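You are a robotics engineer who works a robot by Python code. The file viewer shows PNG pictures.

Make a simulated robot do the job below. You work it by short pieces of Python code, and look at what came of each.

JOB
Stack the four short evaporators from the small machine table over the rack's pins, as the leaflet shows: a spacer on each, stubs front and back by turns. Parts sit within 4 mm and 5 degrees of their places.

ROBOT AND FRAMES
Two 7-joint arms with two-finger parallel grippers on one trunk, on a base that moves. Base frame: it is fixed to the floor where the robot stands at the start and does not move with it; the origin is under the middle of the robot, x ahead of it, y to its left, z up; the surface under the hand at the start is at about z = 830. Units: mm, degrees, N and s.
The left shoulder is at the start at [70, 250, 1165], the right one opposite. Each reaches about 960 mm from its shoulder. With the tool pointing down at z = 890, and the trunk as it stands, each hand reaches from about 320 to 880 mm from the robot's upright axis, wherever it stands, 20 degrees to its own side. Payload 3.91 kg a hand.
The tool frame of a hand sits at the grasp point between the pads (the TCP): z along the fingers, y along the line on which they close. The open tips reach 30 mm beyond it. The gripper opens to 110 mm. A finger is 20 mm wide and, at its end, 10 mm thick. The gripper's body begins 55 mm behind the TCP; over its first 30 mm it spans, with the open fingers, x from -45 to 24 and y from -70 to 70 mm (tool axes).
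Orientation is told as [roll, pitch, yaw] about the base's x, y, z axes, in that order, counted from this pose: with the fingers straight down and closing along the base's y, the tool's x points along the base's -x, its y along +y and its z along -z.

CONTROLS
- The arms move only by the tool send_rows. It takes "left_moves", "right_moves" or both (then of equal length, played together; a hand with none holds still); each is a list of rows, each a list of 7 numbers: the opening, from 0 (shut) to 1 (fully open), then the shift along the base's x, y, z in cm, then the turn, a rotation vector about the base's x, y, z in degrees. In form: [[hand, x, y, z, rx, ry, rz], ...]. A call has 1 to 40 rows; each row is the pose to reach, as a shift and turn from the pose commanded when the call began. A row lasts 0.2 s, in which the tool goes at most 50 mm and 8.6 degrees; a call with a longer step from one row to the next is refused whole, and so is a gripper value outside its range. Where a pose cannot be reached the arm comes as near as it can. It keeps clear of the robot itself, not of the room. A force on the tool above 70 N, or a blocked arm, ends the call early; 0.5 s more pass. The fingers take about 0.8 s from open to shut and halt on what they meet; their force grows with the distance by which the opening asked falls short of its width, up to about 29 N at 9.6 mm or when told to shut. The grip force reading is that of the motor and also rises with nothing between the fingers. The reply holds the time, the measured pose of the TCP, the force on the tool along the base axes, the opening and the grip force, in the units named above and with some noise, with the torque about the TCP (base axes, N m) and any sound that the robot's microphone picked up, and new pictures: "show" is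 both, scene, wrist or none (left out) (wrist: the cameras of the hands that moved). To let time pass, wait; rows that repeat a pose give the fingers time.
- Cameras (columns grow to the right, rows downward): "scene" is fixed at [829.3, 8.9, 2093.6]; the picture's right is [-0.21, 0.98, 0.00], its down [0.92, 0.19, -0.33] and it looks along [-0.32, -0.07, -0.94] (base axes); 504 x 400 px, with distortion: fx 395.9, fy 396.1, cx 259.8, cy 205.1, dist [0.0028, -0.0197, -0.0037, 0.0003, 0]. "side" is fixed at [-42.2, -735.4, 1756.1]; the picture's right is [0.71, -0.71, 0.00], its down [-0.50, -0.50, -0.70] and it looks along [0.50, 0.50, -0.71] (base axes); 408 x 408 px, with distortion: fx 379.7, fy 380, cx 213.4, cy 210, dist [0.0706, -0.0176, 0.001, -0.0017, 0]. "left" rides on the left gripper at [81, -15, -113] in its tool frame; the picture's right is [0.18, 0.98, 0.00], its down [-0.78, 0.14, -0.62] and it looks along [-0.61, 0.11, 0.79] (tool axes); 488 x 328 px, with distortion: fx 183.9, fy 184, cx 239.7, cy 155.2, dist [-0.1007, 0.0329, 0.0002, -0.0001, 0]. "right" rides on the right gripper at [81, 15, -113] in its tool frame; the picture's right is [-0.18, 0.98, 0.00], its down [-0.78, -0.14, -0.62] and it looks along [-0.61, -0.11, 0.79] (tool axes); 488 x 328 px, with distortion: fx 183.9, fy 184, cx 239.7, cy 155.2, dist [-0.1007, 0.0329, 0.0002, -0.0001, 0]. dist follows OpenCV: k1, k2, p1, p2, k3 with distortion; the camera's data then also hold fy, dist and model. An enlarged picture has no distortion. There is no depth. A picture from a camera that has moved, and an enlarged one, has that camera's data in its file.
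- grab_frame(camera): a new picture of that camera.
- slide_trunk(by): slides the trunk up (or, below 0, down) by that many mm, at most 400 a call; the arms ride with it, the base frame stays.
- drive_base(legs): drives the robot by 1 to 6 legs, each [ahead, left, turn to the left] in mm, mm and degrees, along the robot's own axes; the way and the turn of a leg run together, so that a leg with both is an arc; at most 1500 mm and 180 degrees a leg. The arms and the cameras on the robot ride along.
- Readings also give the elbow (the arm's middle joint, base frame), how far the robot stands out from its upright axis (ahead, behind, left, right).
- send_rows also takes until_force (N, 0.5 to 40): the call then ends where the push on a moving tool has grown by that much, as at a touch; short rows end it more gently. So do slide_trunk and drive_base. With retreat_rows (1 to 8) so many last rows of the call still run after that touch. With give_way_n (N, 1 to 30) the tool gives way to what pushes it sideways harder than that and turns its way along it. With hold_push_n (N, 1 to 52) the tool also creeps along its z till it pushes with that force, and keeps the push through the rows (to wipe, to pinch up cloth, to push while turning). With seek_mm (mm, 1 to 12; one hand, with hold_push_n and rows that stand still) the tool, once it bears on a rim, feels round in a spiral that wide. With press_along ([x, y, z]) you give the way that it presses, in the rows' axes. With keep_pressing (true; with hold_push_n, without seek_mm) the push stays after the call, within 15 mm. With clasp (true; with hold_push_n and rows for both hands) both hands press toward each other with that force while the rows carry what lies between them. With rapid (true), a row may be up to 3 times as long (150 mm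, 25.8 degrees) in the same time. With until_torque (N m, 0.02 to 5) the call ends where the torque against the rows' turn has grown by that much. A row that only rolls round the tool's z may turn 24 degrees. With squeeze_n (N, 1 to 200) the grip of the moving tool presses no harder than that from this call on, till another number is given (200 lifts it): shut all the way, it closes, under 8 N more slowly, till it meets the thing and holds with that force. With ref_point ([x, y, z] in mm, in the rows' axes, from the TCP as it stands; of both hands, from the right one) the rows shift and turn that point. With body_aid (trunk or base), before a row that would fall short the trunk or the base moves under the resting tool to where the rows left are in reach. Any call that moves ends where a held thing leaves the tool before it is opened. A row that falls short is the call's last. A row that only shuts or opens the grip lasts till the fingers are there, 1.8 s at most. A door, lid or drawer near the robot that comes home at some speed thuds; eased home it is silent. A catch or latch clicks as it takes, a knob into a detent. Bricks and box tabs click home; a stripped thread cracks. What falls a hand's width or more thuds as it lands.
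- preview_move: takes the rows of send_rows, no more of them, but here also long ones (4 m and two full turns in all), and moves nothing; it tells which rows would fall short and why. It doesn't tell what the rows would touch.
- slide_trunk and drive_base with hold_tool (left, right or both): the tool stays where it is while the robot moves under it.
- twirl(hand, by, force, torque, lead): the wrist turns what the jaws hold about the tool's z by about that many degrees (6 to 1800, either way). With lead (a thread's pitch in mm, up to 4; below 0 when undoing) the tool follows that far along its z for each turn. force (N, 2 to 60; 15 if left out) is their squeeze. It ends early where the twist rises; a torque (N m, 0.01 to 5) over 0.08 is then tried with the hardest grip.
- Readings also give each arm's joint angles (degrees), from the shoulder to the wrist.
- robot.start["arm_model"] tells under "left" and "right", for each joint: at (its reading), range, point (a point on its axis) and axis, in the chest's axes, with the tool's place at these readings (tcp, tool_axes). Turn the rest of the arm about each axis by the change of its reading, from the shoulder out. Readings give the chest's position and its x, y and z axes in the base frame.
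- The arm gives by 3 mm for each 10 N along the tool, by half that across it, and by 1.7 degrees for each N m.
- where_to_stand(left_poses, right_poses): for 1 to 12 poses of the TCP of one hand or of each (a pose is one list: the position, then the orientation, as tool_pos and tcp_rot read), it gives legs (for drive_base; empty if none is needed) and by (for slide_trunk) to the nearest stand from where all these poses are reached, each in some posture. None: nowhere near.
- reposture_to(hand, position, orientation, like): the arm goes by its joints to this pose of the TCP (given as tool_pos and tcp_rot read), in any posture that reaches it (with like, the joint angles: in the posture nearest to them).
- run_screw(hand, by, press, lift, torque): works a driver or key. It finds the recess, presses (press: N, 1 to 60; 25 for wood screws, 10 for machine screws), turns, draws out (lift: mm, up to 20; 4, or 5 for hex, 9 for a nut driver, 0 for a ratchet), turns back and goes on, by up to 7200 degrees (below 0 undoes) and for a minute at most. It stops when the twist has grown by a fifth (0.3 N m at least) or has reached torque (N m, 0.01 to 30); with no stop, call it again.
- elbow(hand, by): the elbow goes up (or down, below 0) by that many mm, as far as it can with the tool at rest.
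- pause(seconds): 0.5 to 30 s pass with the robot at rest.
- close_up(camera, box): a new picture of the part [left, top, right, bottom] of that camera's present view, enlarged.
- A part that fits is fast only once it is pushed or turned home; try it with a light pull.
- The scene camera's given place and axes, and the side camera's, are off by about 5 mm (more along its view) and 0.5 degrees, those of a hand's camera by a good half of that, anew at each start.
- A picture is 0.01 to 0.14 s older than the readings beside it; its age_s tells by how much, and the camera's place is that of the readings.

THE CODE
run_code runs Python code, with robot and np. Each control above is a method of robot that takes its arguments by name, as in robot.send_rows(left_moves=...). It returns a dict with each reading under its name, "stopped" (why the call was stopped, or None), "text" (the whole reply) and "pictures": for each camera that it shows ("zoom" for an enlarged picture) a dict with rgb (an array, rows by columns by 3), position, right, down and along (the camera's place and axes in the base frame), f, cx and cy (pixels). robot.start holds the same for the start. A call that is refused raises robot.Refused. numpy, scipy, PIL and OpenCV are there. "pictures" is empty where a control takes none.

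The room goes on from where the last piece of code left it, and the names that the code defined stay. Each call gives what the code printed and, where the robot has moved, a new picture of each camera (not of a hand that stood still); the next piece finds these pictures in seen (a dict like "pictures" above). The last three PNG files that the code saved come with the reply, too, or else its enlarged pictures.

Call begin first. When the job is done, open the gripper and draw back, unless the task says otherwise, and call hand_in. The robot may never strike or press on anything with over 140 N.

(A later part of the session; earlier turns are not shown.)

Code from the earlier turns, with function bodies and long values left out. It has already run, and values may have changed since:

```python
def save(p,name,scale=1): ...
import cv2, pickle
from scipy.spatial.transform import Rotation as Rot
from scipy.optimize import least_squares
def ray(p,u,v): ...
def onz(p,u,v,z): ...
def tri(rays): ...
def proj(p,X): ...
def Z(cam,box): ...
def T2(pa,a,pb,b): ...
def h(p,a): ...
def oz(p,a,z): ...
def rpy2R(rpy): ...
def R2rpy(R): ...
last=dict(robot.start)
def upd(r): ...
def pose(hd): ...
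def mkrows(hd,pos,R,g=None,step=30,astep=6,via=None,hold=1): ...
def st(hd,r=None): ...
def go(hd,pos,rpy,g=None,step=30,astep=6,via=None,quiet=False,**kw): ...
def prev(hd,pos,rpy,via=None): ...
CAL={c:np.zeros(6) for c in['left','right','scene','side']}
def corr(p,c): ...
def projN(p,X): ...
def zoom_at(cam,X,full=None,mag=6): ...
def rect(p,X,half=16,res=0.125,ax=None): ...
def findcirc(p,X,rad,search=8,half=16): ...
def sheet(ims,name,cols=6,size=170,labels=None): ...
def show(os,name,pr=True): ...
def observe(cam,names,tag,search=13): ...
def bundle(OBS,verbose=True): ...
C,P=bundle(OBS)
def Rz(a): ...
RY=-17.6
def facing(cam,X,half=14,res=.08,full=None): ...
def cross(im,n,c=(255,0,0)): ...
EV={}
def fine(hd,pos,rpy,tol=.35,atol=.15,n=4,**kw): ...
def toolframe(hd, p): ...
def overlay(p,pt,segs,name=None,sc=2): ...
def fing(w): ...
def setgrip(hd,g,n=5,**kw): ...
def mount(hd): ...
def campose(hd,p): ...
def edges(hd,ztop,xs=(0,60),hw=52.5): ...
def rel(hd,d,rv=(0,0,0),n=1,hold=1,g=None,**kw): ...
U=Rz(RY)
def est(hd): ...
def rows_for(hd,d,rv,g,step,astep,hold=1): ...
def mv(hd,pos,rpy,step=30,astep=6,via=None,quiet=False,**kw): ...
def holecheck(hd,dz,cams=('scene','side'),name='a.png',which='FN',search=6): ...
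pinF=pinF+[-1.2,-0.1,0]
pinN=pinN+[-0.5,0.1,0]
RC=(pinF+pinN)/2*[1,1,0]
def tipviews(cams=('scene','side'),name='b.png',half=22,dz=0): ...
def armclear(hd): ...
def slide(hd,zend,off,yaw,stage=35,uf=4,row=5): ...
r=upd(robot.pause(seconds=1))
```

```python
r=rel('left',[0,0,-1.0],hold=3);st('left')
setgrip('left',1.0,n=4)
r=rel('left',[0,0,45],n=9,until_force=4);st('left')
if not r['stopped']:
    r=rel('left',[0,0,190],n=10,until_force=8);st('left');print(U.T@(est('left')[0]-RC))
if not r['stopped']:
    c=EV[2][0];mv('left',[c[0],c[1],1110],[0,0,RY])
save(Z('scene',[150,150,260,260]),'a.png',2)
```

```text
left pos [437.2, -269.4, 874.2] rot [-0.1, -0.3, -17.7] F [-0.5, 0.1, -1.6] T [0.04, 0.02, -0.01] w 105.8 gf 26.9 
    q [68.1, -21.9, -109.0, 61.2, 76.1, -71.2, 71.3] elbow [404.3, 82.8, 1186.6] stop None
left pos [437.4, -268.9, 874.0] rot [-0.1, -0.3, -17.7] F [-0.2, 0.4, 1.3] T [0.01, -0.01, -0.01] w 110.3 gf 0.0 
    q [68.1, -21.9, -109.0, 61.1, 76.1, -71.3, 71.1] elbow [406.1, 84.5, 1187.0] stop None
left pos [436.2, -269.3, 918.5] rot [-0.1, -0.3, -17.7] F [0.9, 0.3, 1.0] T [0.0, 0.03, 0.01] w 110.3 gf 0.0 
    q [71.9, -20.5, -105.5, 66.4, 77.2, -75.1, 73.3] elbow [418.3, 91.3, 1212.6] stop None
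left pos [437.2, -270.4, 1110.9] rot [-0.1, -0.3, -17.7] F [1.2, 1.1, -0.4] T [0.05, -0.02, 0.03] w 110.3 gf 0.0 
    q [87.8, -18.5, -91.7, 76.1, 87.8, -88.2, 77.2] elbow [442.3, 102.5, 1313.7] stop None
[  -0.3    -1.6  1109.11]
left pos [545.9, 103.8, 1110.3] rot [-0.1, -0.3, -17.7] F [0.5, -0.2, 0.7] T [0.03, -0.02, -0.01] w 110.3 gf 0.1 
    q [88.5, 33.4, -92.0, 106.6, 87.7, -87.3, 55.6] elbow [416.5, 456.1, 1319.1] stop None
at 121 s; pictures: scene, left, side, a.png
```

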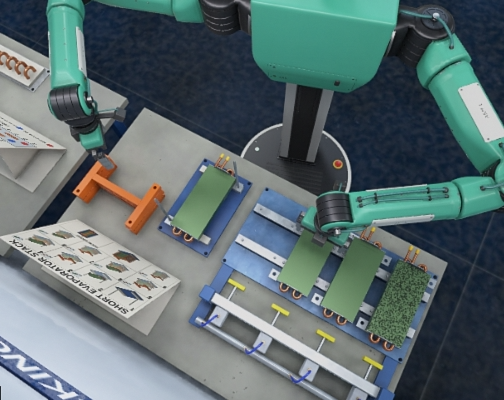

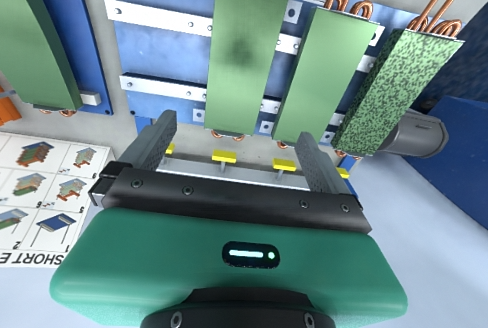

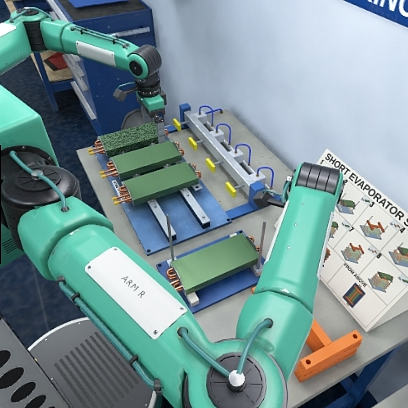

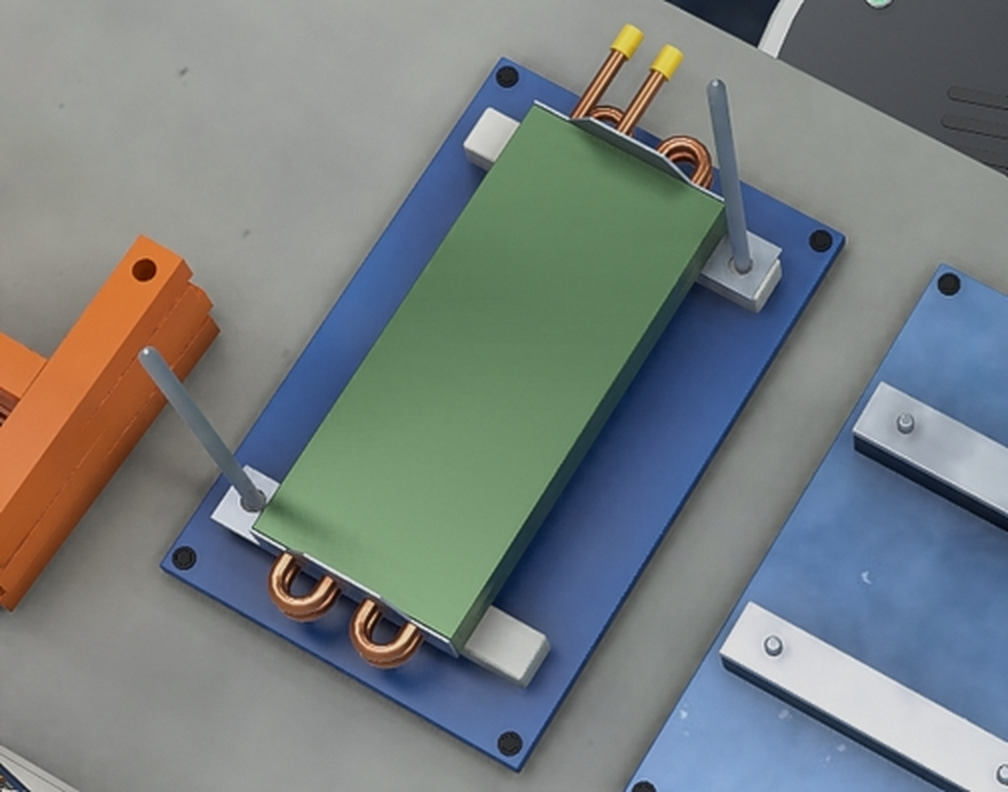

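```python
def rectfit(H):
    # H: h1,h2,h3,h4 -> centre and yaw of long axis
    c=np.mean(H,0);loc=np.array([[-105,-67.8],[-105,67.8],[105,-67.8],[105,67.8]])
    D=np.array(H)[:,:2]-c[:2]
    a=np.degrees(np.arctan2(np.sum(loc[:,0]*D[:,1]-loc[:,1]*D[:,0]),np.sum(loc*D)))
    return c,a,np.abs(D-loc@Rz(a)[:2,:2].T).max()
SC,SY,er=rectfit([P[k] for k in['h1','h2','h3','h4']]);print(SC,SY,er)
mv('right',[SC[0],SC[1],1120],[0,0,SY],g=0.5)
mv('right',[SC[0],SC[1],960],[0,0,SY],step=20)
print(est('right')[0],R2rpy(est('right')[1]))
# vertical strips on the pile's faces, seen from the fixed cameras
S=Rz(SY);ims=[];lb=[]
for cam,loc,e1 in[('side',[117,0,-38],S[:,1]),('side',[105,-80,-38],S[:,0]),('side',[0,-12,-38],S[:,0]),('scene',[-117,0,-38],S[:,1])]:
    X=SC+S@loc;p=zoom_at(cam,X,mag=5)
    im,n,res,_,_=rect(corr(p,CAL[cam]),X,50,.2,(e1,np.array([0,0,-1.])))
    for k in range(5): cv2.line(im,(0,int(n+(k*19-38)/res)),(60,int(n+(k*19-38)/res)),(0,255,0),1)
    ims.append(im);lb.append(cam)
sheet(ims,'a.png',2,501,lb)
```

```text
[ 464.87 -552.32  900.85] -108.49906469048234 0.21741845265687232
right pos [465.2, -553.7, 1121.1] rot [-0.3, 0.2, -108.7] F [-0.4, 0.7, 0.8] T [-0.01, 0.01, -0.02] w 54.5 gf 0.1 
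    q [78.4, 87.9, -80.4, 106.3, -90.8, 88.2, -52.8] elbow [102.3, -647.6, 1323.0] stop None
right pos [467.0, -552.7, 957.5] rot [0.2, 0.0, -108.6] F [0.1, -0.4, -0.6] T [-0.01, 0.0, 0.04] w 54.5 gf 0.1 
    q [63.8, 82.2, -88.6, 99.8, -98.5, 66.1, -51.9] elbow [136.3, -640.8, 1300.0] stop None
[ 466.65 -552.98  958.33] [   0.16    0.04 -108.5 ]
at 126 s; pictures: scene, right, side, a.png
```

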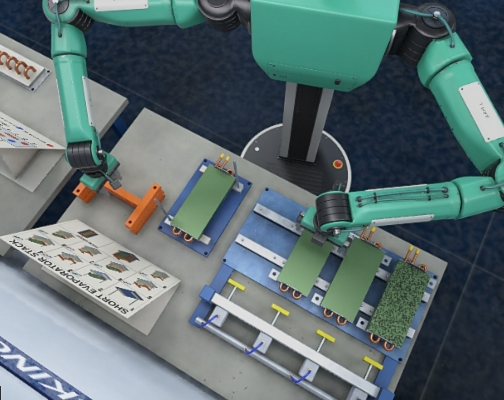

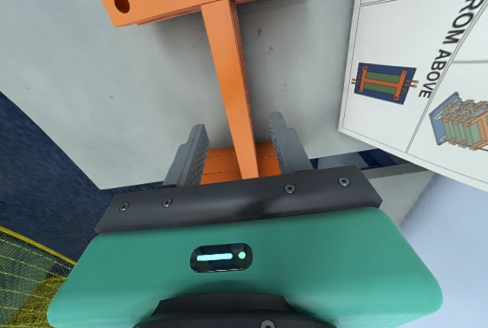

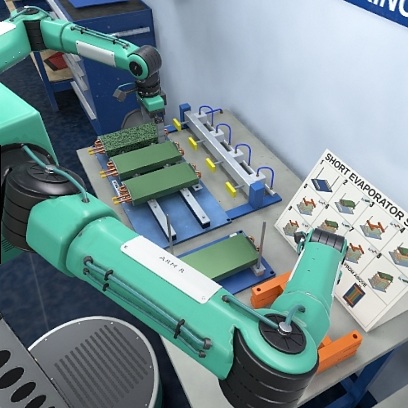

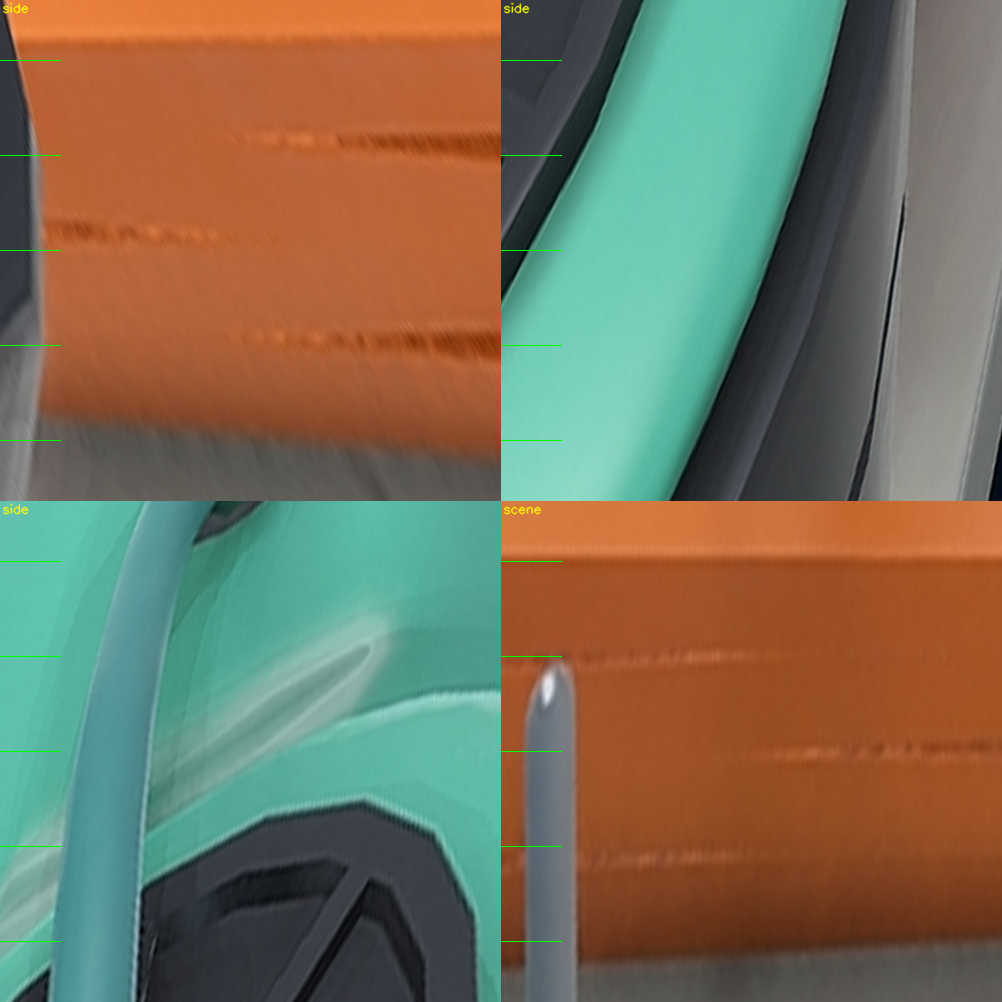

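```python
def pick_spacer(SC,SY):
    mv('right',[SC[0],SC[1],SC[2]+36],[0,0,SY],step=8,quiet=True)
    r=mv('right',[SC[0],SC[1],SC[2]+14.3],[0,0,SY],step=5,until_force=4)
    if r['stopped']: return
    pos,R=est('right');print('before grip',Rz(SY).T@(pos-SC),R2rpy(R))
    setgrip('right',0.0,n=6,squeeze_n=26)
    pos,R=est('right');print('gripped',Rz(SY).T@(pos-SC),R2rpy(R))
    r=rel('right',[0,0,30],n=6,hold=3);st('right')
pick_spacer(SC,SY)
```

```text
right pos [464.5, -552.3, 914.4] rot [0.2, 0.0, -108.6] F [0.5, 0.0, -0.2] T [-0.03, 0.03, 0.02] w 54.5 gf 0.0 
    q [59.9, 79.5, -90.1, 96.4, -99.9, 60.9, -51.7] elbow [151.0, -638.0, 1287.8] stop None
before grip [ 0.64 -1.17 13.46] [   0.22   -0.02 -108.51]
right pos [466.0, -552.6, 914.9] rot [-0.2, -0.2, -108.4] F [-0.6, -0.1, 0.7] T [0.07, -0.08, 0.01] w 21.3 gf 26.5 
    q [59.9, 79.2, -90.0, 96.0, -99.7, 61.5, -52.3] elbow [150.9, -641.3, 1287.0] stop None
gripped [-0.06  1.17 13.37] [  -0.19   -0.17 -108.27]
right pos [465.7, -552.1, 944.2] rot [-0.1, -0.1, -108.4] F [-0.3, 0.0, -1.9] T [0.02, 0.0, 0.0] w 21.3 gf 25.9 
    q [61.7, 81.3, -88.1, 98.6, -98.8, 65.0, -52.4] elbow [140.8, -644.0, 1298.4] stop None
at 133 s; pictures: scene, right, side
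```

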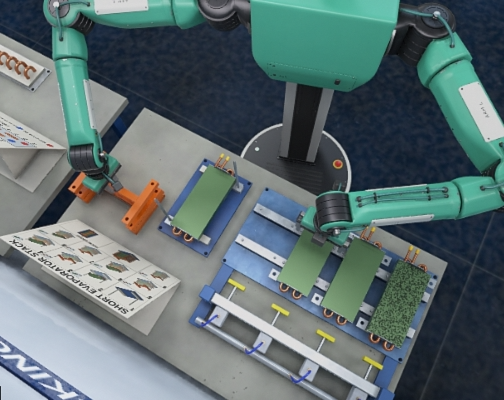

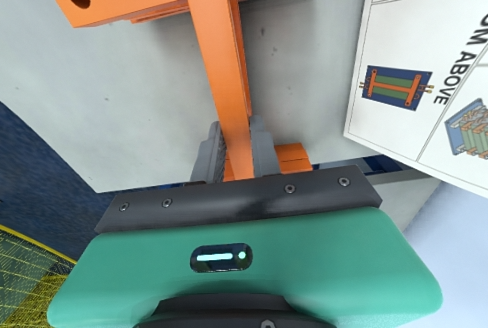

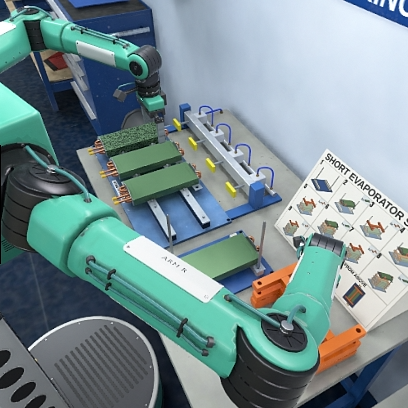

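```python
def carry_spacer(SC,SY):
    mv('right',[SC[0],SC[1],1120],[0,0,SY],step=25,quiet=True)
    mv('right',[RC[0],RC[1],1120],[0,0,RY],step=20,quiet=True)
    mv('right',[RC[0],RC[1],1093],[0,0,RY],step=8)
LOC={'FR':(105,-67.8),'FL':(105,67.8),'NR':(-105,-67.8),'NL':(-105,67.8)}
def partfit(hd,dz,keys,cams=('scene','side'),name='a.png',search=6,thr=.8,z0=None):
    pos,R=est(hd);z=pos[2]+dz if z0 is None else z0;ob=[];ims=[];lb=[]
    for cam in cams:
        full=robot.grab_frame(camera=cam)['pictures'][cam]
        for k in keys:
            X=RC+U@[*LOC[k],z];p=zoom_at(cam,X,full)
            if p is None: continue
            o=findcirc(p,X,5.6,search,half=20);ok=o['inl']>thr and abs(o['r']-5.6)<.25
            ims.append(o['vis']);lb.append(f"{k} {cam} {o['inl']:.2f} {ok}")
            if ok: print(k,cam,'off',U.T@(o['P']-X),'r %.2f'%o['r']);ob.append((k,corr(p,CAL[cam]),o['uv']))
    sheet(ims,name,4,220,lb)
    def res(x):
        out=[]
        for k,pc,uv in ob:
            X=RC+U@(np.array([x[0],x[1],z+x[2]])+Rot.from_rotvec(x[3:],degrees=True).apply([*LOC[k],0]))
            out+=list((projN(pc,X)-uv)*np.linalg.norm(X-pc['position'])/pc['f']/.3)
        return out+[x[2]/1.0,x[3]/.3,x[4]/.3,x[5]/2]
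    s=least_squares(res,np.zeros(6));print('fit dx,dy,dz,rx,ry,rz',s.x,'rms',np.sqrt(np.mean(np.square(s.fun))).round(2),'| tcp',U.T@(pos-RC),R2rpy(R))
    return s.x
carry_spacer(SC,SY)
x=partfit('right',-13.5,LOC)
```

```text
right pos [437.1, -270.0, 1090.9] rot [0.2, 0.0, -17.6] F [-1.1, 0.3, -1.0] T [-0.05, 0.02, 0.01] w 21.3 gf 25.3 
    q [77.8, 63.3, -82.8, 129.5, -96.7, 90.4, -96.6] elbow [263.5, -597.5, 1282.0] stop None
FR scene off [-2.   -0.98  0.  ] r 5.56
FL scene off [-2.15 -1.02  0.  ] r 5.63
NL scene off [-2.15 -0.94  0.  ] r 5.55
NL side off [0.66 1.98 0.  ] r 5.64
fit dx,dy,dz,rx,ry,rz [-1.24 -0.29  2.02  0.23  0.06 -0.06] rms 1.43 | tcp [   0.42   -0.34 1091.23] [  0.19   0.08 -17.51]
at 140 s; pictures: scene, right, side, a.png
```

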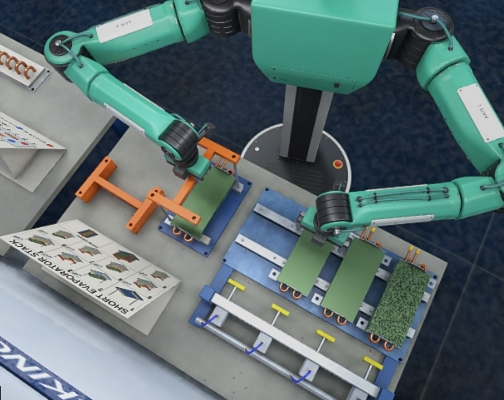

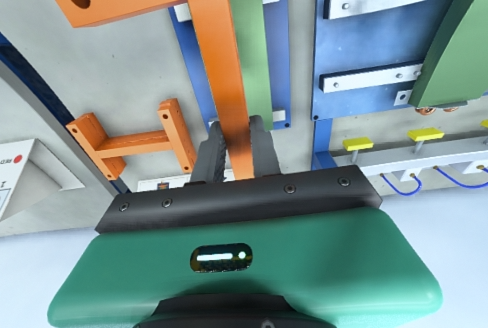

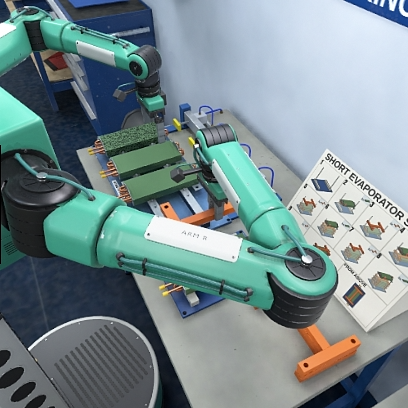

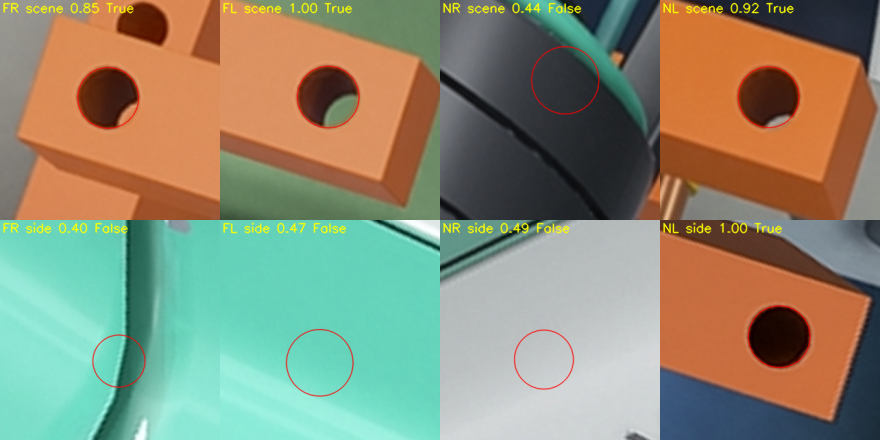

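```python
rel('right',U@[1.0,.3,-5],n=2)
x=partfit('right',-12.5,['FR','FL','NL'])
if np.abs(x[:2]).max()<1.3:
    r=rel('right',U@[-x[0]*.6,-x[1]*.6,0])
    r=rel('right',[0,0,-34],n=14,until_force=3);st('right');print(U.T@(est('right')[0]-RC),R2rpy(est('right')[1]))
    tipviews()
```

```text
FR scene off [-1.52 -0.18  0.  ] r 5.54
FL scene off [-1.69 -0.43  0.  ] r 5.62
NL scene off [-1.36 -0.37  0.  ] r 5.54
NL side off [0.45 1.12 0.  ] r 5.63
fit dx,dy,dz,rx,ry,rz [-0.93  0.03  1.1   0.2  -0.02 -0.02] rms 1.24 | tcp [   0.07    0.35 1085.98] [  0.18   0.09 -17.49]
right pos [438.6, -270.5, 1051.5] rot [0.2, 0.1, -17.6] F [0.5, 1.0, -1.8] T [-0.03, -0.03, 0.0] w 21.3 gf 25.8 
    q [73.7, 63.0, -85.0, 128.4, -101.9, 86.9, -97.0] elbow [264.1, -593.5, 1267.7] stop None
[   1.17    0.06 1052.08] [  0.15   0.1  -17.46]
at 144 s; pictures: scene, right, side, a.png, b.png
```

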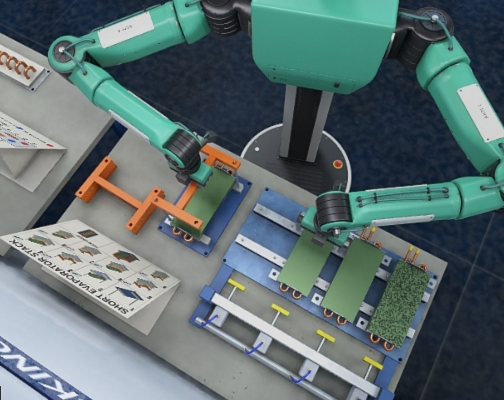

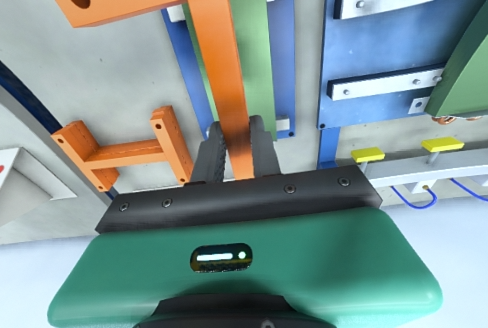

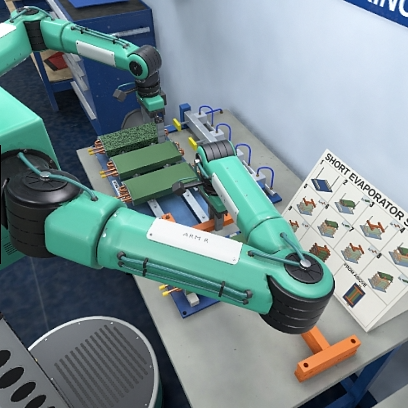

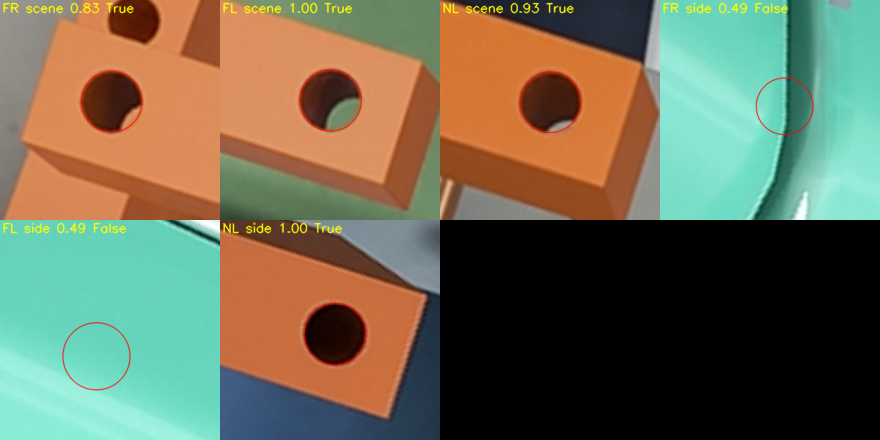

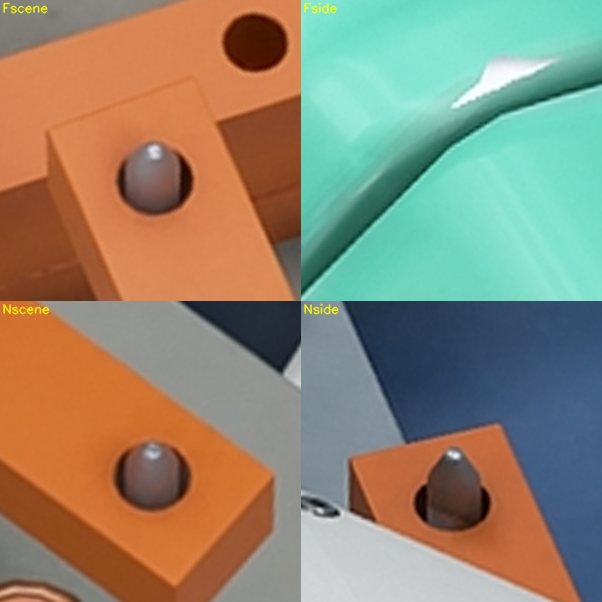

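```python
ok=slide('right',928,(1.0,0),RY+.05)
if ok:
    x=partfit('right',-12.5,['FL','NR','NL','FR'],thr=.7)
    r=rel('right',[0,0,-22],n=15,until_force=3);st('right')
    r=upd(robot.pause(seconds=1));st('right');print(U.T@(est('right')[0]-RC),armclear('right'))
save(Z('scene',[150,150,260,260]),'b.png',2)
```

```text
[  -0.48   -0.8  1017.96] [ -0.12  -0.09 -17.44] F [-0.49 -1.1  -1.4 ] T [ 0.01 -0.03  0.  ] arm-pin [199, 201] None
[  1.01   0.36 982.58] [ -0.08  -0.11 -17.43] F [-0.47  0.17 -1.3 ] T [-0.03  0.   -0.01] arm-pin [172, 176] None
[  1.1   -1.38 947.39] [ -0.17  -0.1  -17.43] F [ 0.06 -0.19 -1.3 ] T [0.01 0.   0.  ] arm-pin [149, 153] None
[  1.34   0.06 927.81] [ -0.05  -0.05 -17.9 ] F [ 0.33  0.94 -2.  ] T [ 0.    0.02 -0.04] arm-pin [138, 143] None
FL scene off [ 0.82 -1.11  0.  ] r 5.63
NL scene off [1.12 0.63 0.  ] r 5.66
FR scene off [-0.27 -1.14  0.  ] r 5.61
fit dx,dy,dz,rx,ry,rz [ 0.32 -0.31 -0.23 -0.04 -0.07 -0.47] rms 0.2 | tcp [  1.34   0.06 927.81] [ -0.05  -0.05 -17.9 ]
right pos [438.9, -269.1, 910.2] rot [-0.2, -0.2, -18.0] F [-0.4, -0.2, -0.1] T [-0.07, -0.09, 0.05] w 21.3 gf 26.0 
    q [60.7, 58.4, -92.4, 118.9, -117.8, 74.2, -97.1] elbow [267.0, -579.7, 1212.1] stop stopped in row 14 (right hand): the force on the tool changed by as much as was asked; the commanded pose now lies on the row's line, as far along as the tool got
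right pos [438.9, -269.1, 910.1] rot [-0.2, -0.1, -18.0] F [-0.1, -0.8, 0.3] T [0.06, -0.04, -0.04] w 21.3 gf 25.7 
    q [60.7, 58.4, -92.5, 118.9, -117.8, 74.2, -97.1] elbow [267.0, -579.7, 1212.1] stop None
[  0.81   0.98 910.71] [130, 134]
at 157 s; pictures: scene, right, side, a.png, b.png
```

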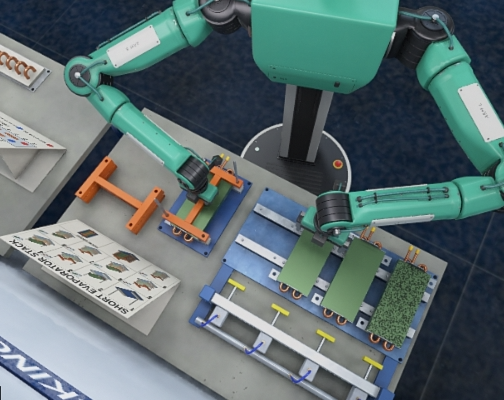

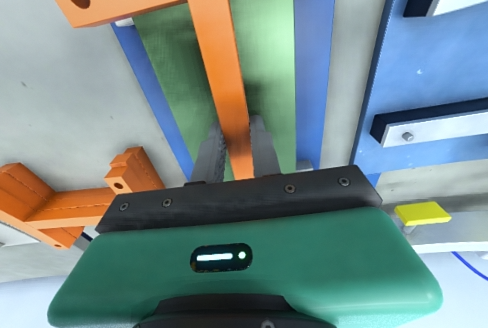

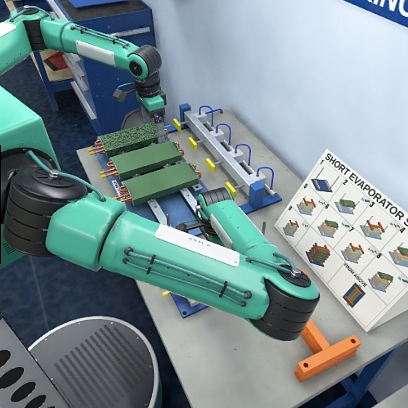

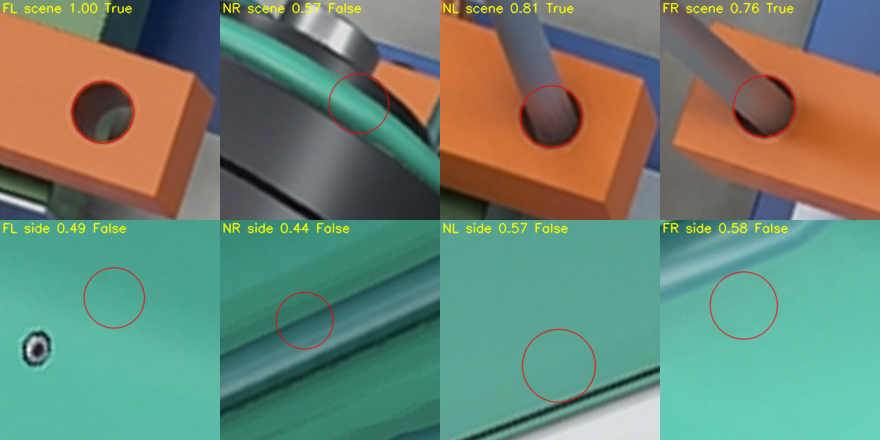

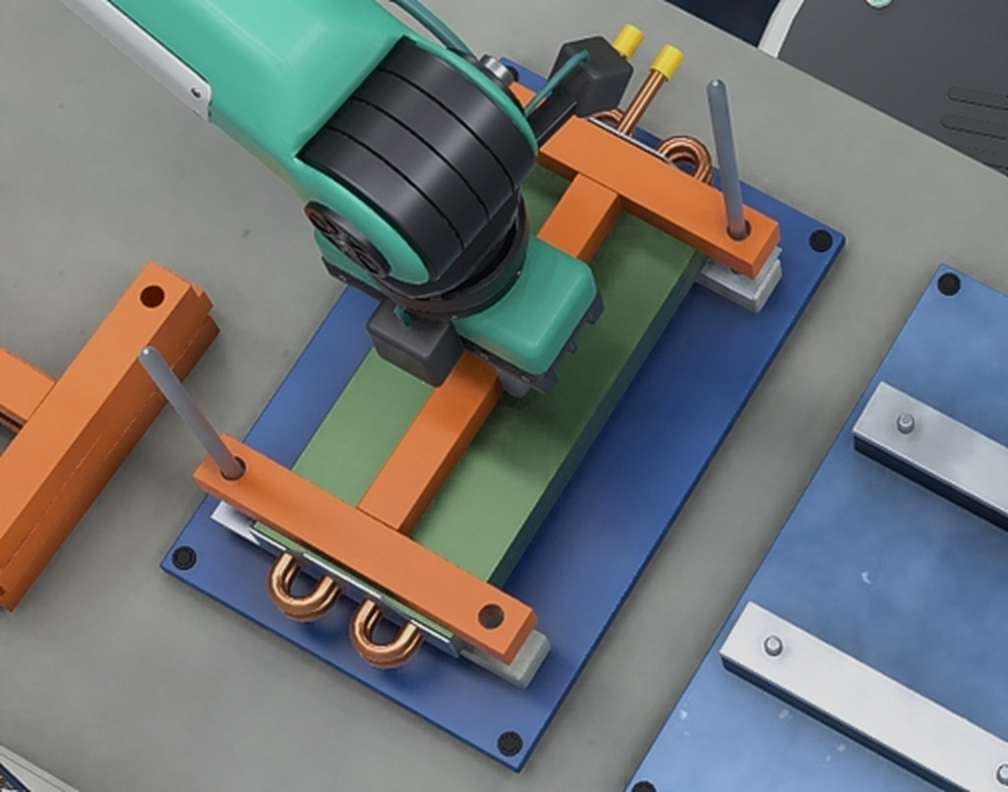

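```python
def release_right():
    setgrip('right',0.45,n=4)
    r=rel('right',[0,0,30],n=5,until_force=4)
    if r['stopped']: st('right');return False
    z=est('right')[0][2];r=rel('right',[0,0,1140-z],n=int((1140-z)/22)+1)
    mv('right',[420,-521,1140],[0,0,-60],step=25)
    return True
def measure_pile(ztop,name='b.png',guess=None):
    c,y=guess or (SC,SY);H=[];ims=[];lb=[]
    fulls={cam:robot.grab_frame(camera=cam)['pictures'][cam] for cam in('scene','right')}
    for l in[[-105,-67.8],[-105,67.8],[105,-67.8],[105,67.8]]:
        X=np.array([c[0],c[1],ztop])+Rz(y)@[*l,0];rays=[];Ps=None
        for cam in('scene','right'):
            p=zoom_at(cam,X,fulls[cam])
            if p is None: continue
            o=findcirc(p,X,5.6,13,half=24);ims.append(o['vis']);lb.append(f"{cam} {o['inl']:.2f}")
            if o['inl']>.8 and abs(o['r']-5.6)<.25:
                rays.append(ray(corr(p,CAL[cam]),*o['uv']));print(cam,o['P'],end=' | ')
                if cam=='scene': Ps=o['P']
        print(tri(rays) if len(rays)>1 else '');H.append(Ps)
    sheet(ims,name,4,200,lb)
    return rectfit(H)
if release_right():
    x=partfit('right',0,LOC,z0=897.5,thr=.7)
    SC,SY,er=measure_pile(880.85);print(SC,SY,er)
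```

```text
right pos [438.8, -268.9, 910.2] rot [-0.2, -0.1, -18.0] F [-0.1, 0.3, 0.2] T [-0.03, 0.0, 0.0] w 49.3 gf 0.0 
    q [60.7, 58.4, -92.4, 118.9, -117.7, 74.2, -97.1] elbow [267.0, -579.7, 1212.1] stop None
right pos [423.0, -521.0, 1136.3] rot [-0.2, 0.3, -59.7] F [-0.1, 0.2, -0.1] T [0.0, 0.03, -0.03] w 49.3 gf 0.0 
    q [74.1, 92.6, -73.8, 116.2, -89.1, 90.0, -96.5] elbow [75.3, -648.9, 1328.4] stop None
FR scene off [-0.91 -0.96  0.  ] r 5.71
FL scene off [ 0.05 -0.65  0.  ] r 5.62
NR scene off [-0.39  1.25  0.  ] r 5.54
NL scene off [0.38 1.16 0.  ] r 5.67
FR side off [-0.43  0.21  0.  ] r 5.65
FL side off [0.58 0.07 0.  ] r 5.59
NR side off [0.09 1.52 0.  ] r 5.58
NL side off [1.1  1.67 0.  ] r 5.68
fit dx,dy,dz,rx,ry,rz [ 0.01  0.42  0.63 -0.01 -0.07 -0.45] rms 0.76 | tcp [  61.29 -243.54 1136.45] [ -0.19   0.28 -59.58]
scene [ 438.77 -431.33  880.85] | right [ 438.25 -431.32  880.85] | (array([ 438.45, -431.43,  880.2 ]), [0.18, 0.18])
scene [ 566.22 -477.67  880.85] | right [ 565.98 -477.63  880.85] | (array([ 566.14, -477.71,  880.59]), [0.07, 0.07])
right [ 366.66 -628.26  880.85] | 
scene [ 495.07 -674.75  880.85] | right [ 494.26 -674.82  880.85] | (array([ 494.66, -675.66,  879.38]), [0.07, 0.07])
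Traceback (most recent call last):
  File "code32", line 26, in <module>
    SC,SY,er=measure_pile(880.85);print(SC,SY,er)
             ~~~~~~~~~~~~^^^^^^^^
  File "code32", line 23, in measure_pile
    return rectfit(H)
  File "code27", line 4, in rectfit
    c=np.mean(H,0);loc=np.array([[-105,-67.8],[-105,67.8],[105,-67.8],[105,67.8]])
ValueError: setting an array element with a sequence. The requested array has an inhomogeneous shape after 1 dimensions. The detected shape was (4,) + inhomogeneous part.
at 165 s; pictures: scene, right, side, a.png, b.png
```

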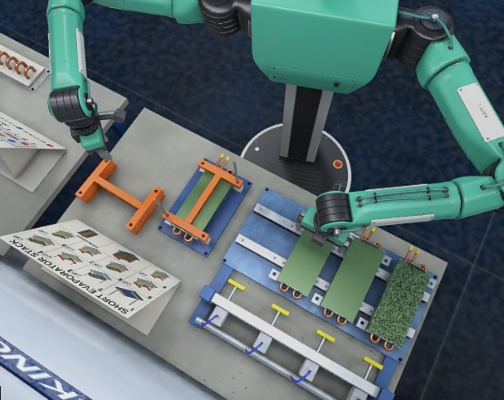

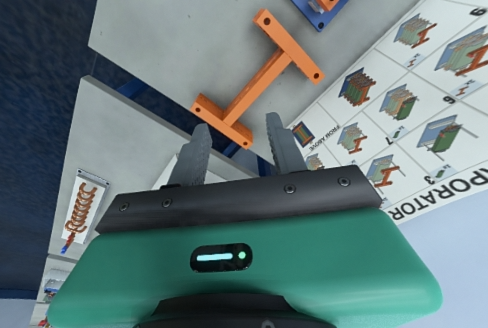

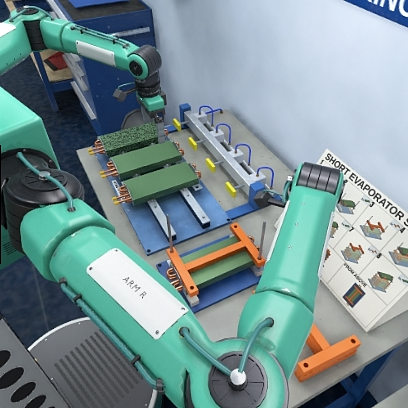

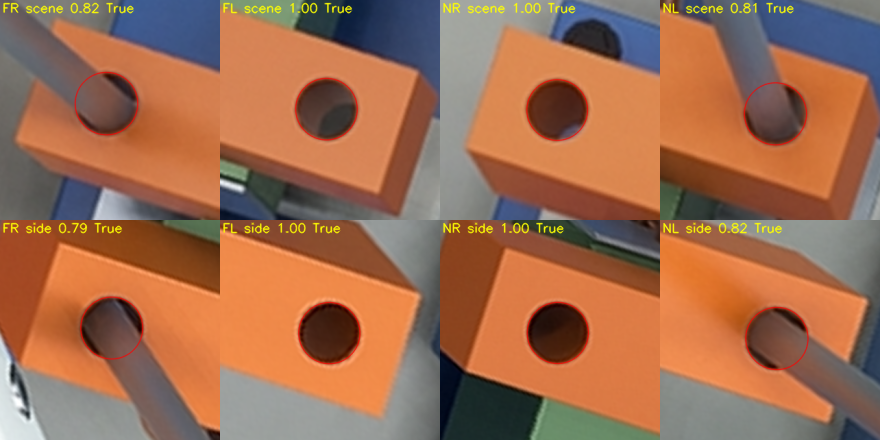

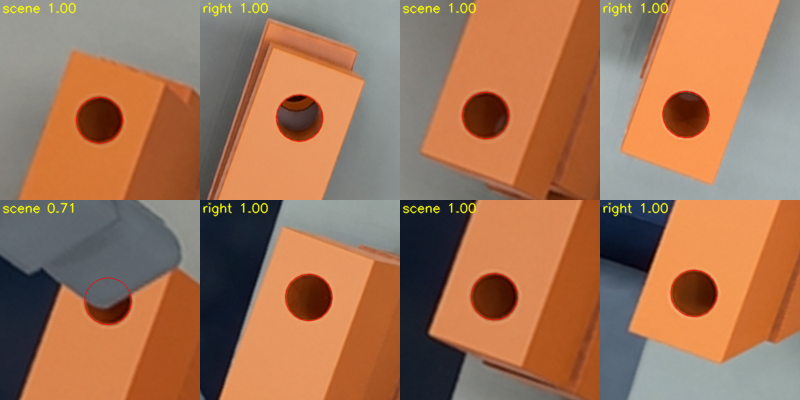

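```python
def measure_pile(ztop,name='b.png',guess=None):
    c,y=guess or (SC,SY);H=[];ims=[];lb=[]
    fulls={cam:robot.grab_frame(camera=cam)['pictures'][cam] for cam in('scene','right')}
    for l in[[-105,-67.8],[-105,67.8],[105,-67.8],[105,67.8]]:
        X=np.array([c[0],c[1],ztop])+Rz(y)@[*l,0];Ps=[]
        for cam in('scene','right'):
            p=zoom_at(cam,X,fulls[cam])
            if p is None: continue
            o=findcirc(p,X,5.6,13,half=24);ims.append(o['vis']);lb.append(f"{cam} {o['inl']:.2f}")
            if o['inl']>.8 and abs(o['r']-5.6)<.25: Ps.append(o['P'])
        print(Ps);H.append(np.mean(Ps,0))
    sheet(ims,name,4,150,lb)
    return rectfit(H)
SC,SY,er=measure_pile(880.6);print(SC,SY,er)
def hover_evap(i,yaw):
    c=EV[i][0]
    mv('left',[c[0],c[1],1060],[0,0,yaw],via=[0,0,-1] if yaw<-100 else None,g=1.0,quiet=True)
    mv('left',[c[0],c[1],945],[0,0,yaw],step=20,quiet=True)
    mv('left',[c[0],c[1],929],[0,0,yaw],step=6)
    for k in range(3):
        e,pos,R=edges('left',890,xs=(0,60))
        v={(a[0],a[1]):a[2] for a in e};off=(v[-1,0]+v[1,0])/2;ang=np.degrees(((v[-1,60]+v[1,60])/2-off)/60)
        print('off %.2f ang %.2f w %.1f'%(off,ang,v[1,0]-v[-1,0]),U.T@(pos-c),R2rpy(R))
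        if abs(off)<.6 and abs(ang)<.5: return True
        rel('left',R[:,1]*off*.9,R[:,2]*ang*.7)
    return False
ok=hover_evap(2,RY-180);print(ok)
```

```text
[array([ 438.69, -431.42,  880.6 ]), array([ 438.28, -431.32,  880.6 ])]
[array([ 566.17, -477.77,  880.6 ]), array([ 566.1 , -477.65,  880.6 ])]
[array([ 366.64, -628.38,  880.6 ])]
[array([ 495.  , -674.89,  880.6 ]), array([ 494.33, -674.98,  880.6 ])]
[ 466.48 -553.1   880.6 ] -109.97442314533863 0.3308952385330173
left pos [544.5, 99.3, 929.4] rot [-0.3, 0.3, 162.2] F [-1.1, 0.1, 0.2] T [-0.01, -0.01, -0.01] w 110.3 gf 0.1 
    q [78.1, 29.4, -104.6, 98.8, 75.5, -71.7, -124.6] elbow [419.6, 431.2, 1241.8] stop None
off -0.85 ang -0.38 w 104.5 [ 0.08  0.4  63.27] [ -0.3    0.28 162.11]
off -0.50 ang -0.05 w 105.2 [ 0.29  0.31 65.  ] [  0.     0.38 162.33]
True
at 174 s; pictures: scene, left, side, b.png
```

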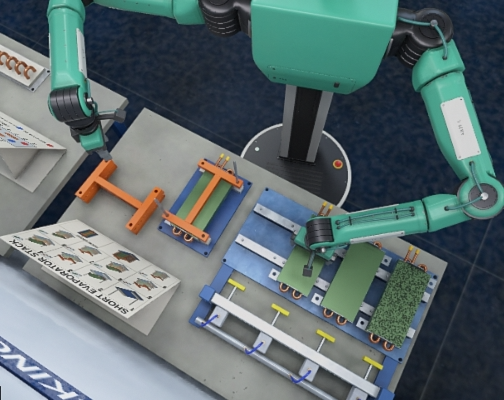

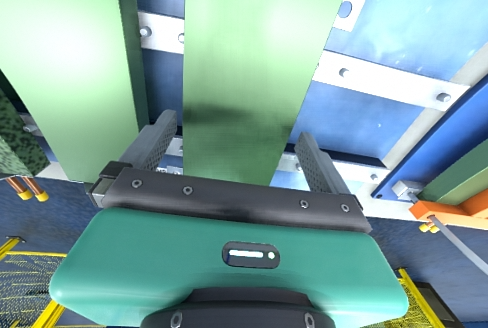

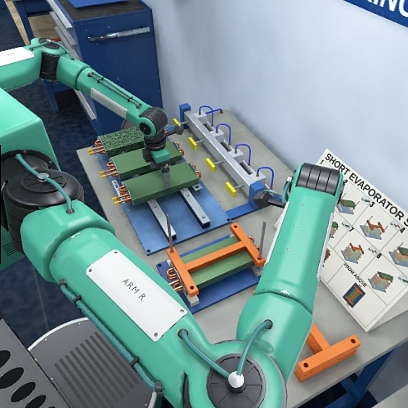

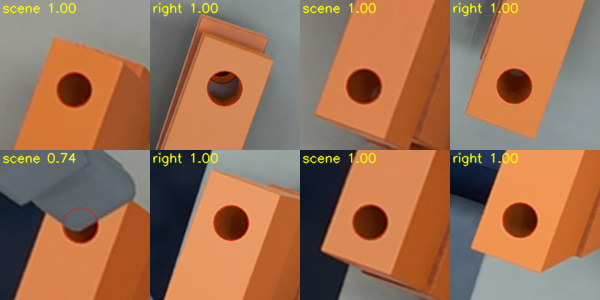

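```python
def grab_evap(i,yaw):
    pos,R=est('left');rv=Rot.from_matrix(rpy2R([0,0,R2rpy(R)[2]])@R.T).as_rotvec(degrees=True)*.6
    dz=885-pos[2]
    r=rel('left',[0,0,-16],rv,n=5,until_force=4)
    if r['stopped']: st('left');return False
    r=rel('left',[0,0,dz+16],n=6,until_force=4)
    if r['stopped']: st('left');return False
    setgrip('left',0.0,n=6,squeeze_n=26)
    pos,R=est('left');print('gripped',U.T@(pos-EV[i][0]),R2rpy(R))
    r=rel('left',[0,0,20],n=6,hold=4);st('left')
    return 104<r['left_width']<107.5 and not r['stopped']
def carry_evap(i,yaw):
    c=EV[i][0]
    mv('left',[c[0],c[1],1110],[0,0,yaw],step=25,quiet=True)
    if yaw<-100:
        mv('left',[c[0],c[1],1110],[0,0,RY],astep=5,via=[0,0,1])
    mv('left',[RC[0],RC[1],1110],[0,0,RY],step=25,quiet=True)
    mv('left',[RC[0],RC[1]+.3,1082],[0,0,RY],step=8)
if grab_evap(2,RY-180):
    carry_evap(2,RY-180)
    x=partfit('left',-20.3,['FR'])
    e,pos,R=edges('left',est('left')[0][2]+5,xs=(0,75));print([(a[0],a[1],round(a[2],2)) for a in e])
```

```text
left pos [543.7, 100.6, 885.9] rot [-0.1, 0.1, 162.6] F [0.6, -0.2, -0.5] T [-0.18, -0.11, 0.06] w 106.0 gf 26.3 
    q [74.1, 28.3, -105.8, 95.2, 72.5, -68.5, -125.2] elbow [417.5, 422.9, 1216.5] stop None
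gripped [-1.03 -0.47 20.74] [ -0.06   0.13 162.46]
left pos [543.3, 100.8, 905.6] rot [-0.1, 0.1, 162.6] F [1.1, -0.9, -2.7] T [0.02, -0.02, 0.01] w 106.0 gf 26.6 
    q [75.6, 29.0, -104.9, 96.9, 73.7, -70.2, -124.9] elbow [418.9, 429.8, 1227.2] stop None
left pos [543.5, 98.6, 1110.0] rot [0.1, 0.2, -17.8] F [-0.8, -0.6, -2.0] T [-0.01, 0.03, 0.03] w 106.0 gf 26.2 
    q [92.2, 32.4, -95.9, 106.3, 90.4, -85.1, 56.0] elbow [415.4, 447.4, 1334.1] stop None
left pos [437.2, -270.2, 1083.0] rot [-0.1, -0.1, -17.4] F [-0.1, -0.2, -4.1] T [-0.02, 0.01, 0.0] w 106.0 gf 26.2 
    q [88.3, -18.7, -95.5, 75.8, 89.3, -84.4, 77.2] elbow [442.7, 102.9, 1310.0] stop None
FR scene off [-4.31 -1.59  0.  ] r 5.75
FR side off [-3.22 -1.37  0.  ] r 5.54
fit dx,dy,dz,rx,ry,rz [-3.9  -1.57  0.34 -0.04 -0.06 -0.  ] rms 0.7 | tcp [   0.04   -1.14 1083.28] [ -0.14  -0.09 -17.48]
[(-1, 0, np.float64(-52.3)), (-1, 75, np.float64(-52.3)), (1, 0, np.float64(52.8)), (1, 75, np.float64(52.4))]
at 196 s; pictures: scene, left, side, a.png
```

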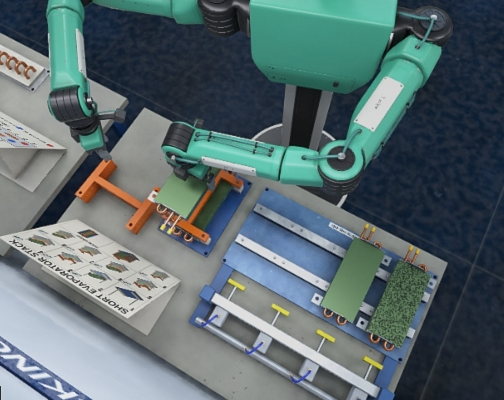

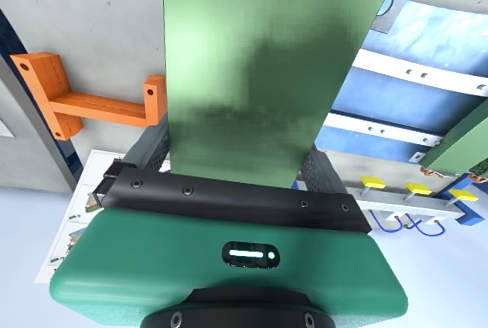

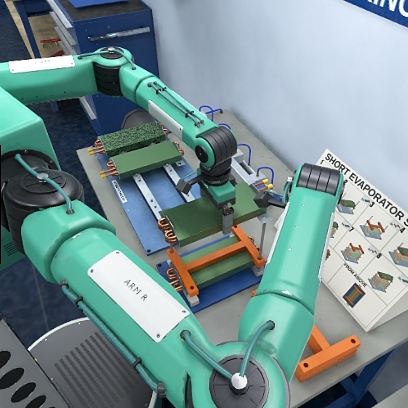

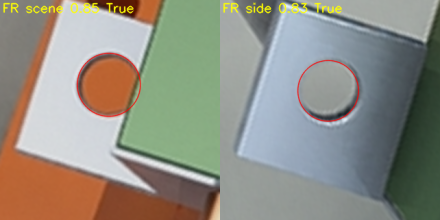

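```python
rel('left',U@[4.1,1.7,-6],[0,0,-.15],n=2)
x=partfit('left',-20.3,['FR'])
def onto_pins(x):
    rel('left',U@[-x[0]*.7,-x[1]*.7,0])
    r=rel('left',[0,0,-22],n=11,until_force=3);st('left');pos,R=est('left');print(U.T@(pos-RC),R2rpy(R))
    tipviews();return not r['stopped']
if np.abs(x[:2]).max()<1.5: onto_pins(x)
```

```text
FR scene off [-0.33  0.78  0.  ] r 5.74
FR side off [1.1  1.57 0.  ] r 5.53
fit dx,dy,dz,rx,ry,rz [ 0.15  1.01  0.64 -0.07 -0.11 -0.  ] rms 0.71 | tcp [   3.41    0.72 1075.98] [ -0.2   -0.08 -17.52]
left pos [441.0, -269.7, 1053.5] rot [-0.1, -0.1, -17.4] F [0.2, 0.4, -1.8] T [0.01, -0.01, -0.02] w 106.0 gf 26.4 
    q [85.7, -18.9, -97.5, 74.5, 87.4, -82.7, 76.4] elbow [438.9, 103.0, 1291.8] stop None
[   3.71    0.99 1054.33] [ -0.1   -0.12 -17.53]
at 200 s; pictures: scene, left, side, a.png, b.png
```

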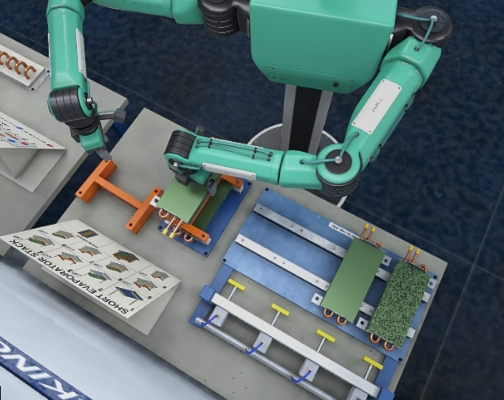

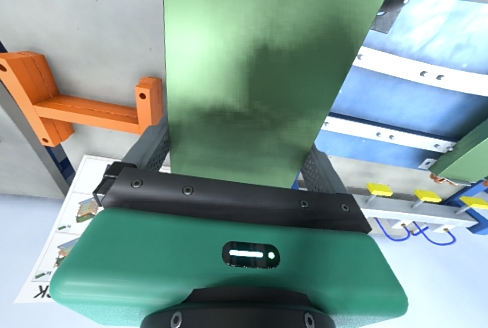

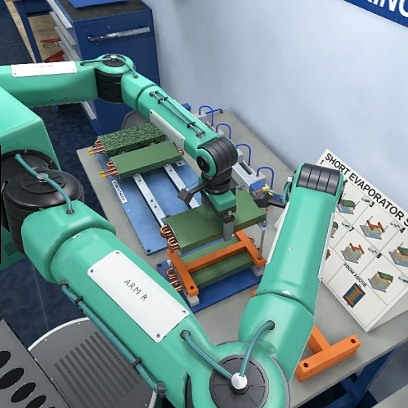

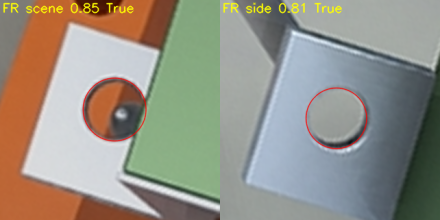

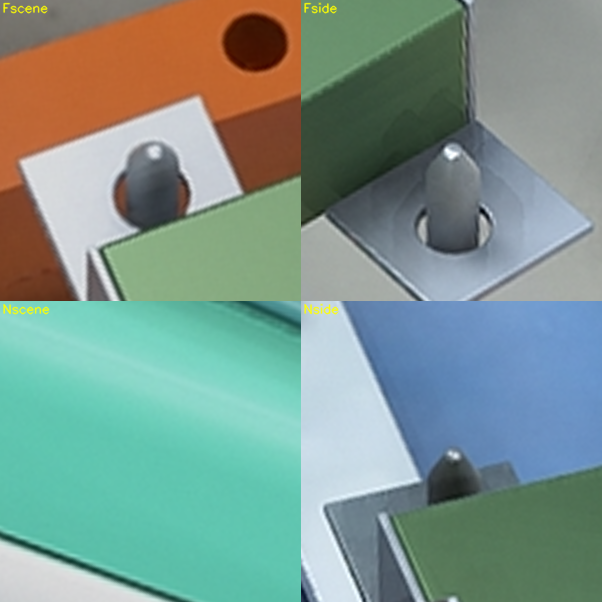

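```python
def seat(hd,zexp,off,yaw):
    if not slide(hd,zexp+8,off,yaw): return False
    r=rel(hd,[0,0,-12],n=12,until_force=3);st(hd)
    pos,R=est(hd);print('touch at',U.T@(pos-RC),'expected z',zexp,armclear(hd))
    return bool(r['stopped']) and abs(pos[2]-zexp)<2.5
def release_left(nxt):
    r=rel('left',[0,0,-.8],hold=3);st('left')
    setgrip('left',1.0,n=4)
    r=rel('left',[0,0,45],n=9,until_force=4)
    if r['stopped']: st('left');return False
    z=est('left')[0][2];r=rel('left',[0,0,1125-z],n=int((1125-z)/22)+1)
    mv('left',[nxt[0],nxt[1],1125],[0,0,RY]);return True
if seat('left',919.3,(3.6,.5),RY):
    release_left(EV[3][0])
save(Z('side',[155,195,285,325]),'a.png',2)
```

```text
[   4.88    2.63 1019.68] [ -0.13  -0.11 -17.54] F [-0.1  -0.03 -2.9 ] T [ 0.01  0.01 -0.02] arm-pin [200, 192] None
[  3.35   0.84 984.26] [ -0.14  -0.08 -17.48] F [ 0.02 -0.73 -3.1 ] T [-0.02 -0.01  0.01] arm-pin [174, 163] None
[  3.39   0.98 948.52] [ -0.21  -0.09 -17.52] F [ 0.09 -0.6  -3.2 ] T [-0.01  0.01 -0.01] arm-pin [152, 135] None
[  3.1   -0.8  928.74] [ -0.1   -0.08 -17.55] F [ 1.03  1.06 -3.5 ] T [ 0.05 -0.02  0.1 ] arm-pin [140, 120] None
left pos [439.9, -271.2, 922.3] rot [0.2, 0.2, -17.4] F [0.2, -0.3, -2.7] T [-0.04, -0.07, -0.06] w 106.0 gf 26.2 
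    q [74.0, -21.3, -107.1, 65.5, 80.5, -74.0, 73.0] elbow [418.8, 87.9, 1221.2] stop stopped in row 9 (left hand): the force on the tool changed by as much as was asked; the commanded pose now lies on the row's line, as far along as the tool got
touch at [  3.08  -0.64 921.02] expected z 919.3 [135, 117]
left pos [441.3, -269.3, 921.0] rot [0.1, 0.2, -17.4] F [-0.3, 0.9, 0.2] T [-0.26, -0.1, -0.01] w 106.0 gf 25.9 
    q [73.9, -21.2, -107.0, 65.4, 80.5, -73.9, 72.8] elbow [419.9, 89.4, 1216.9] stop None
left pos [440.5, -269.3, 920.2] rot [0.3, -0.1, -17.5] F [-0.5, 0.0, 0.1] T [0.01, -0.03, -0.01] w 110.2 gf 0.1 
    q [74.0, -21.2, -107.3, 65.8, 80.2, -73.9, 73.3] elbow [419.3, 87.8, 1219.0] stop None
left pos [586.3, 245.2, 1121.8] rot [-0.1, 0.1, -17.5] F [0.4, -0.2, -0.9] T [0.03, 0.01, -0.01] w 110.2 gf 0.0 
    q [90.4, 48.3, -92.5, 102.7, 89.8, -87.7, 36.9] elbow [350.2, 534.7, 1325.2] stop None
at 221 s; pictures: scene, left, side, a.png
```

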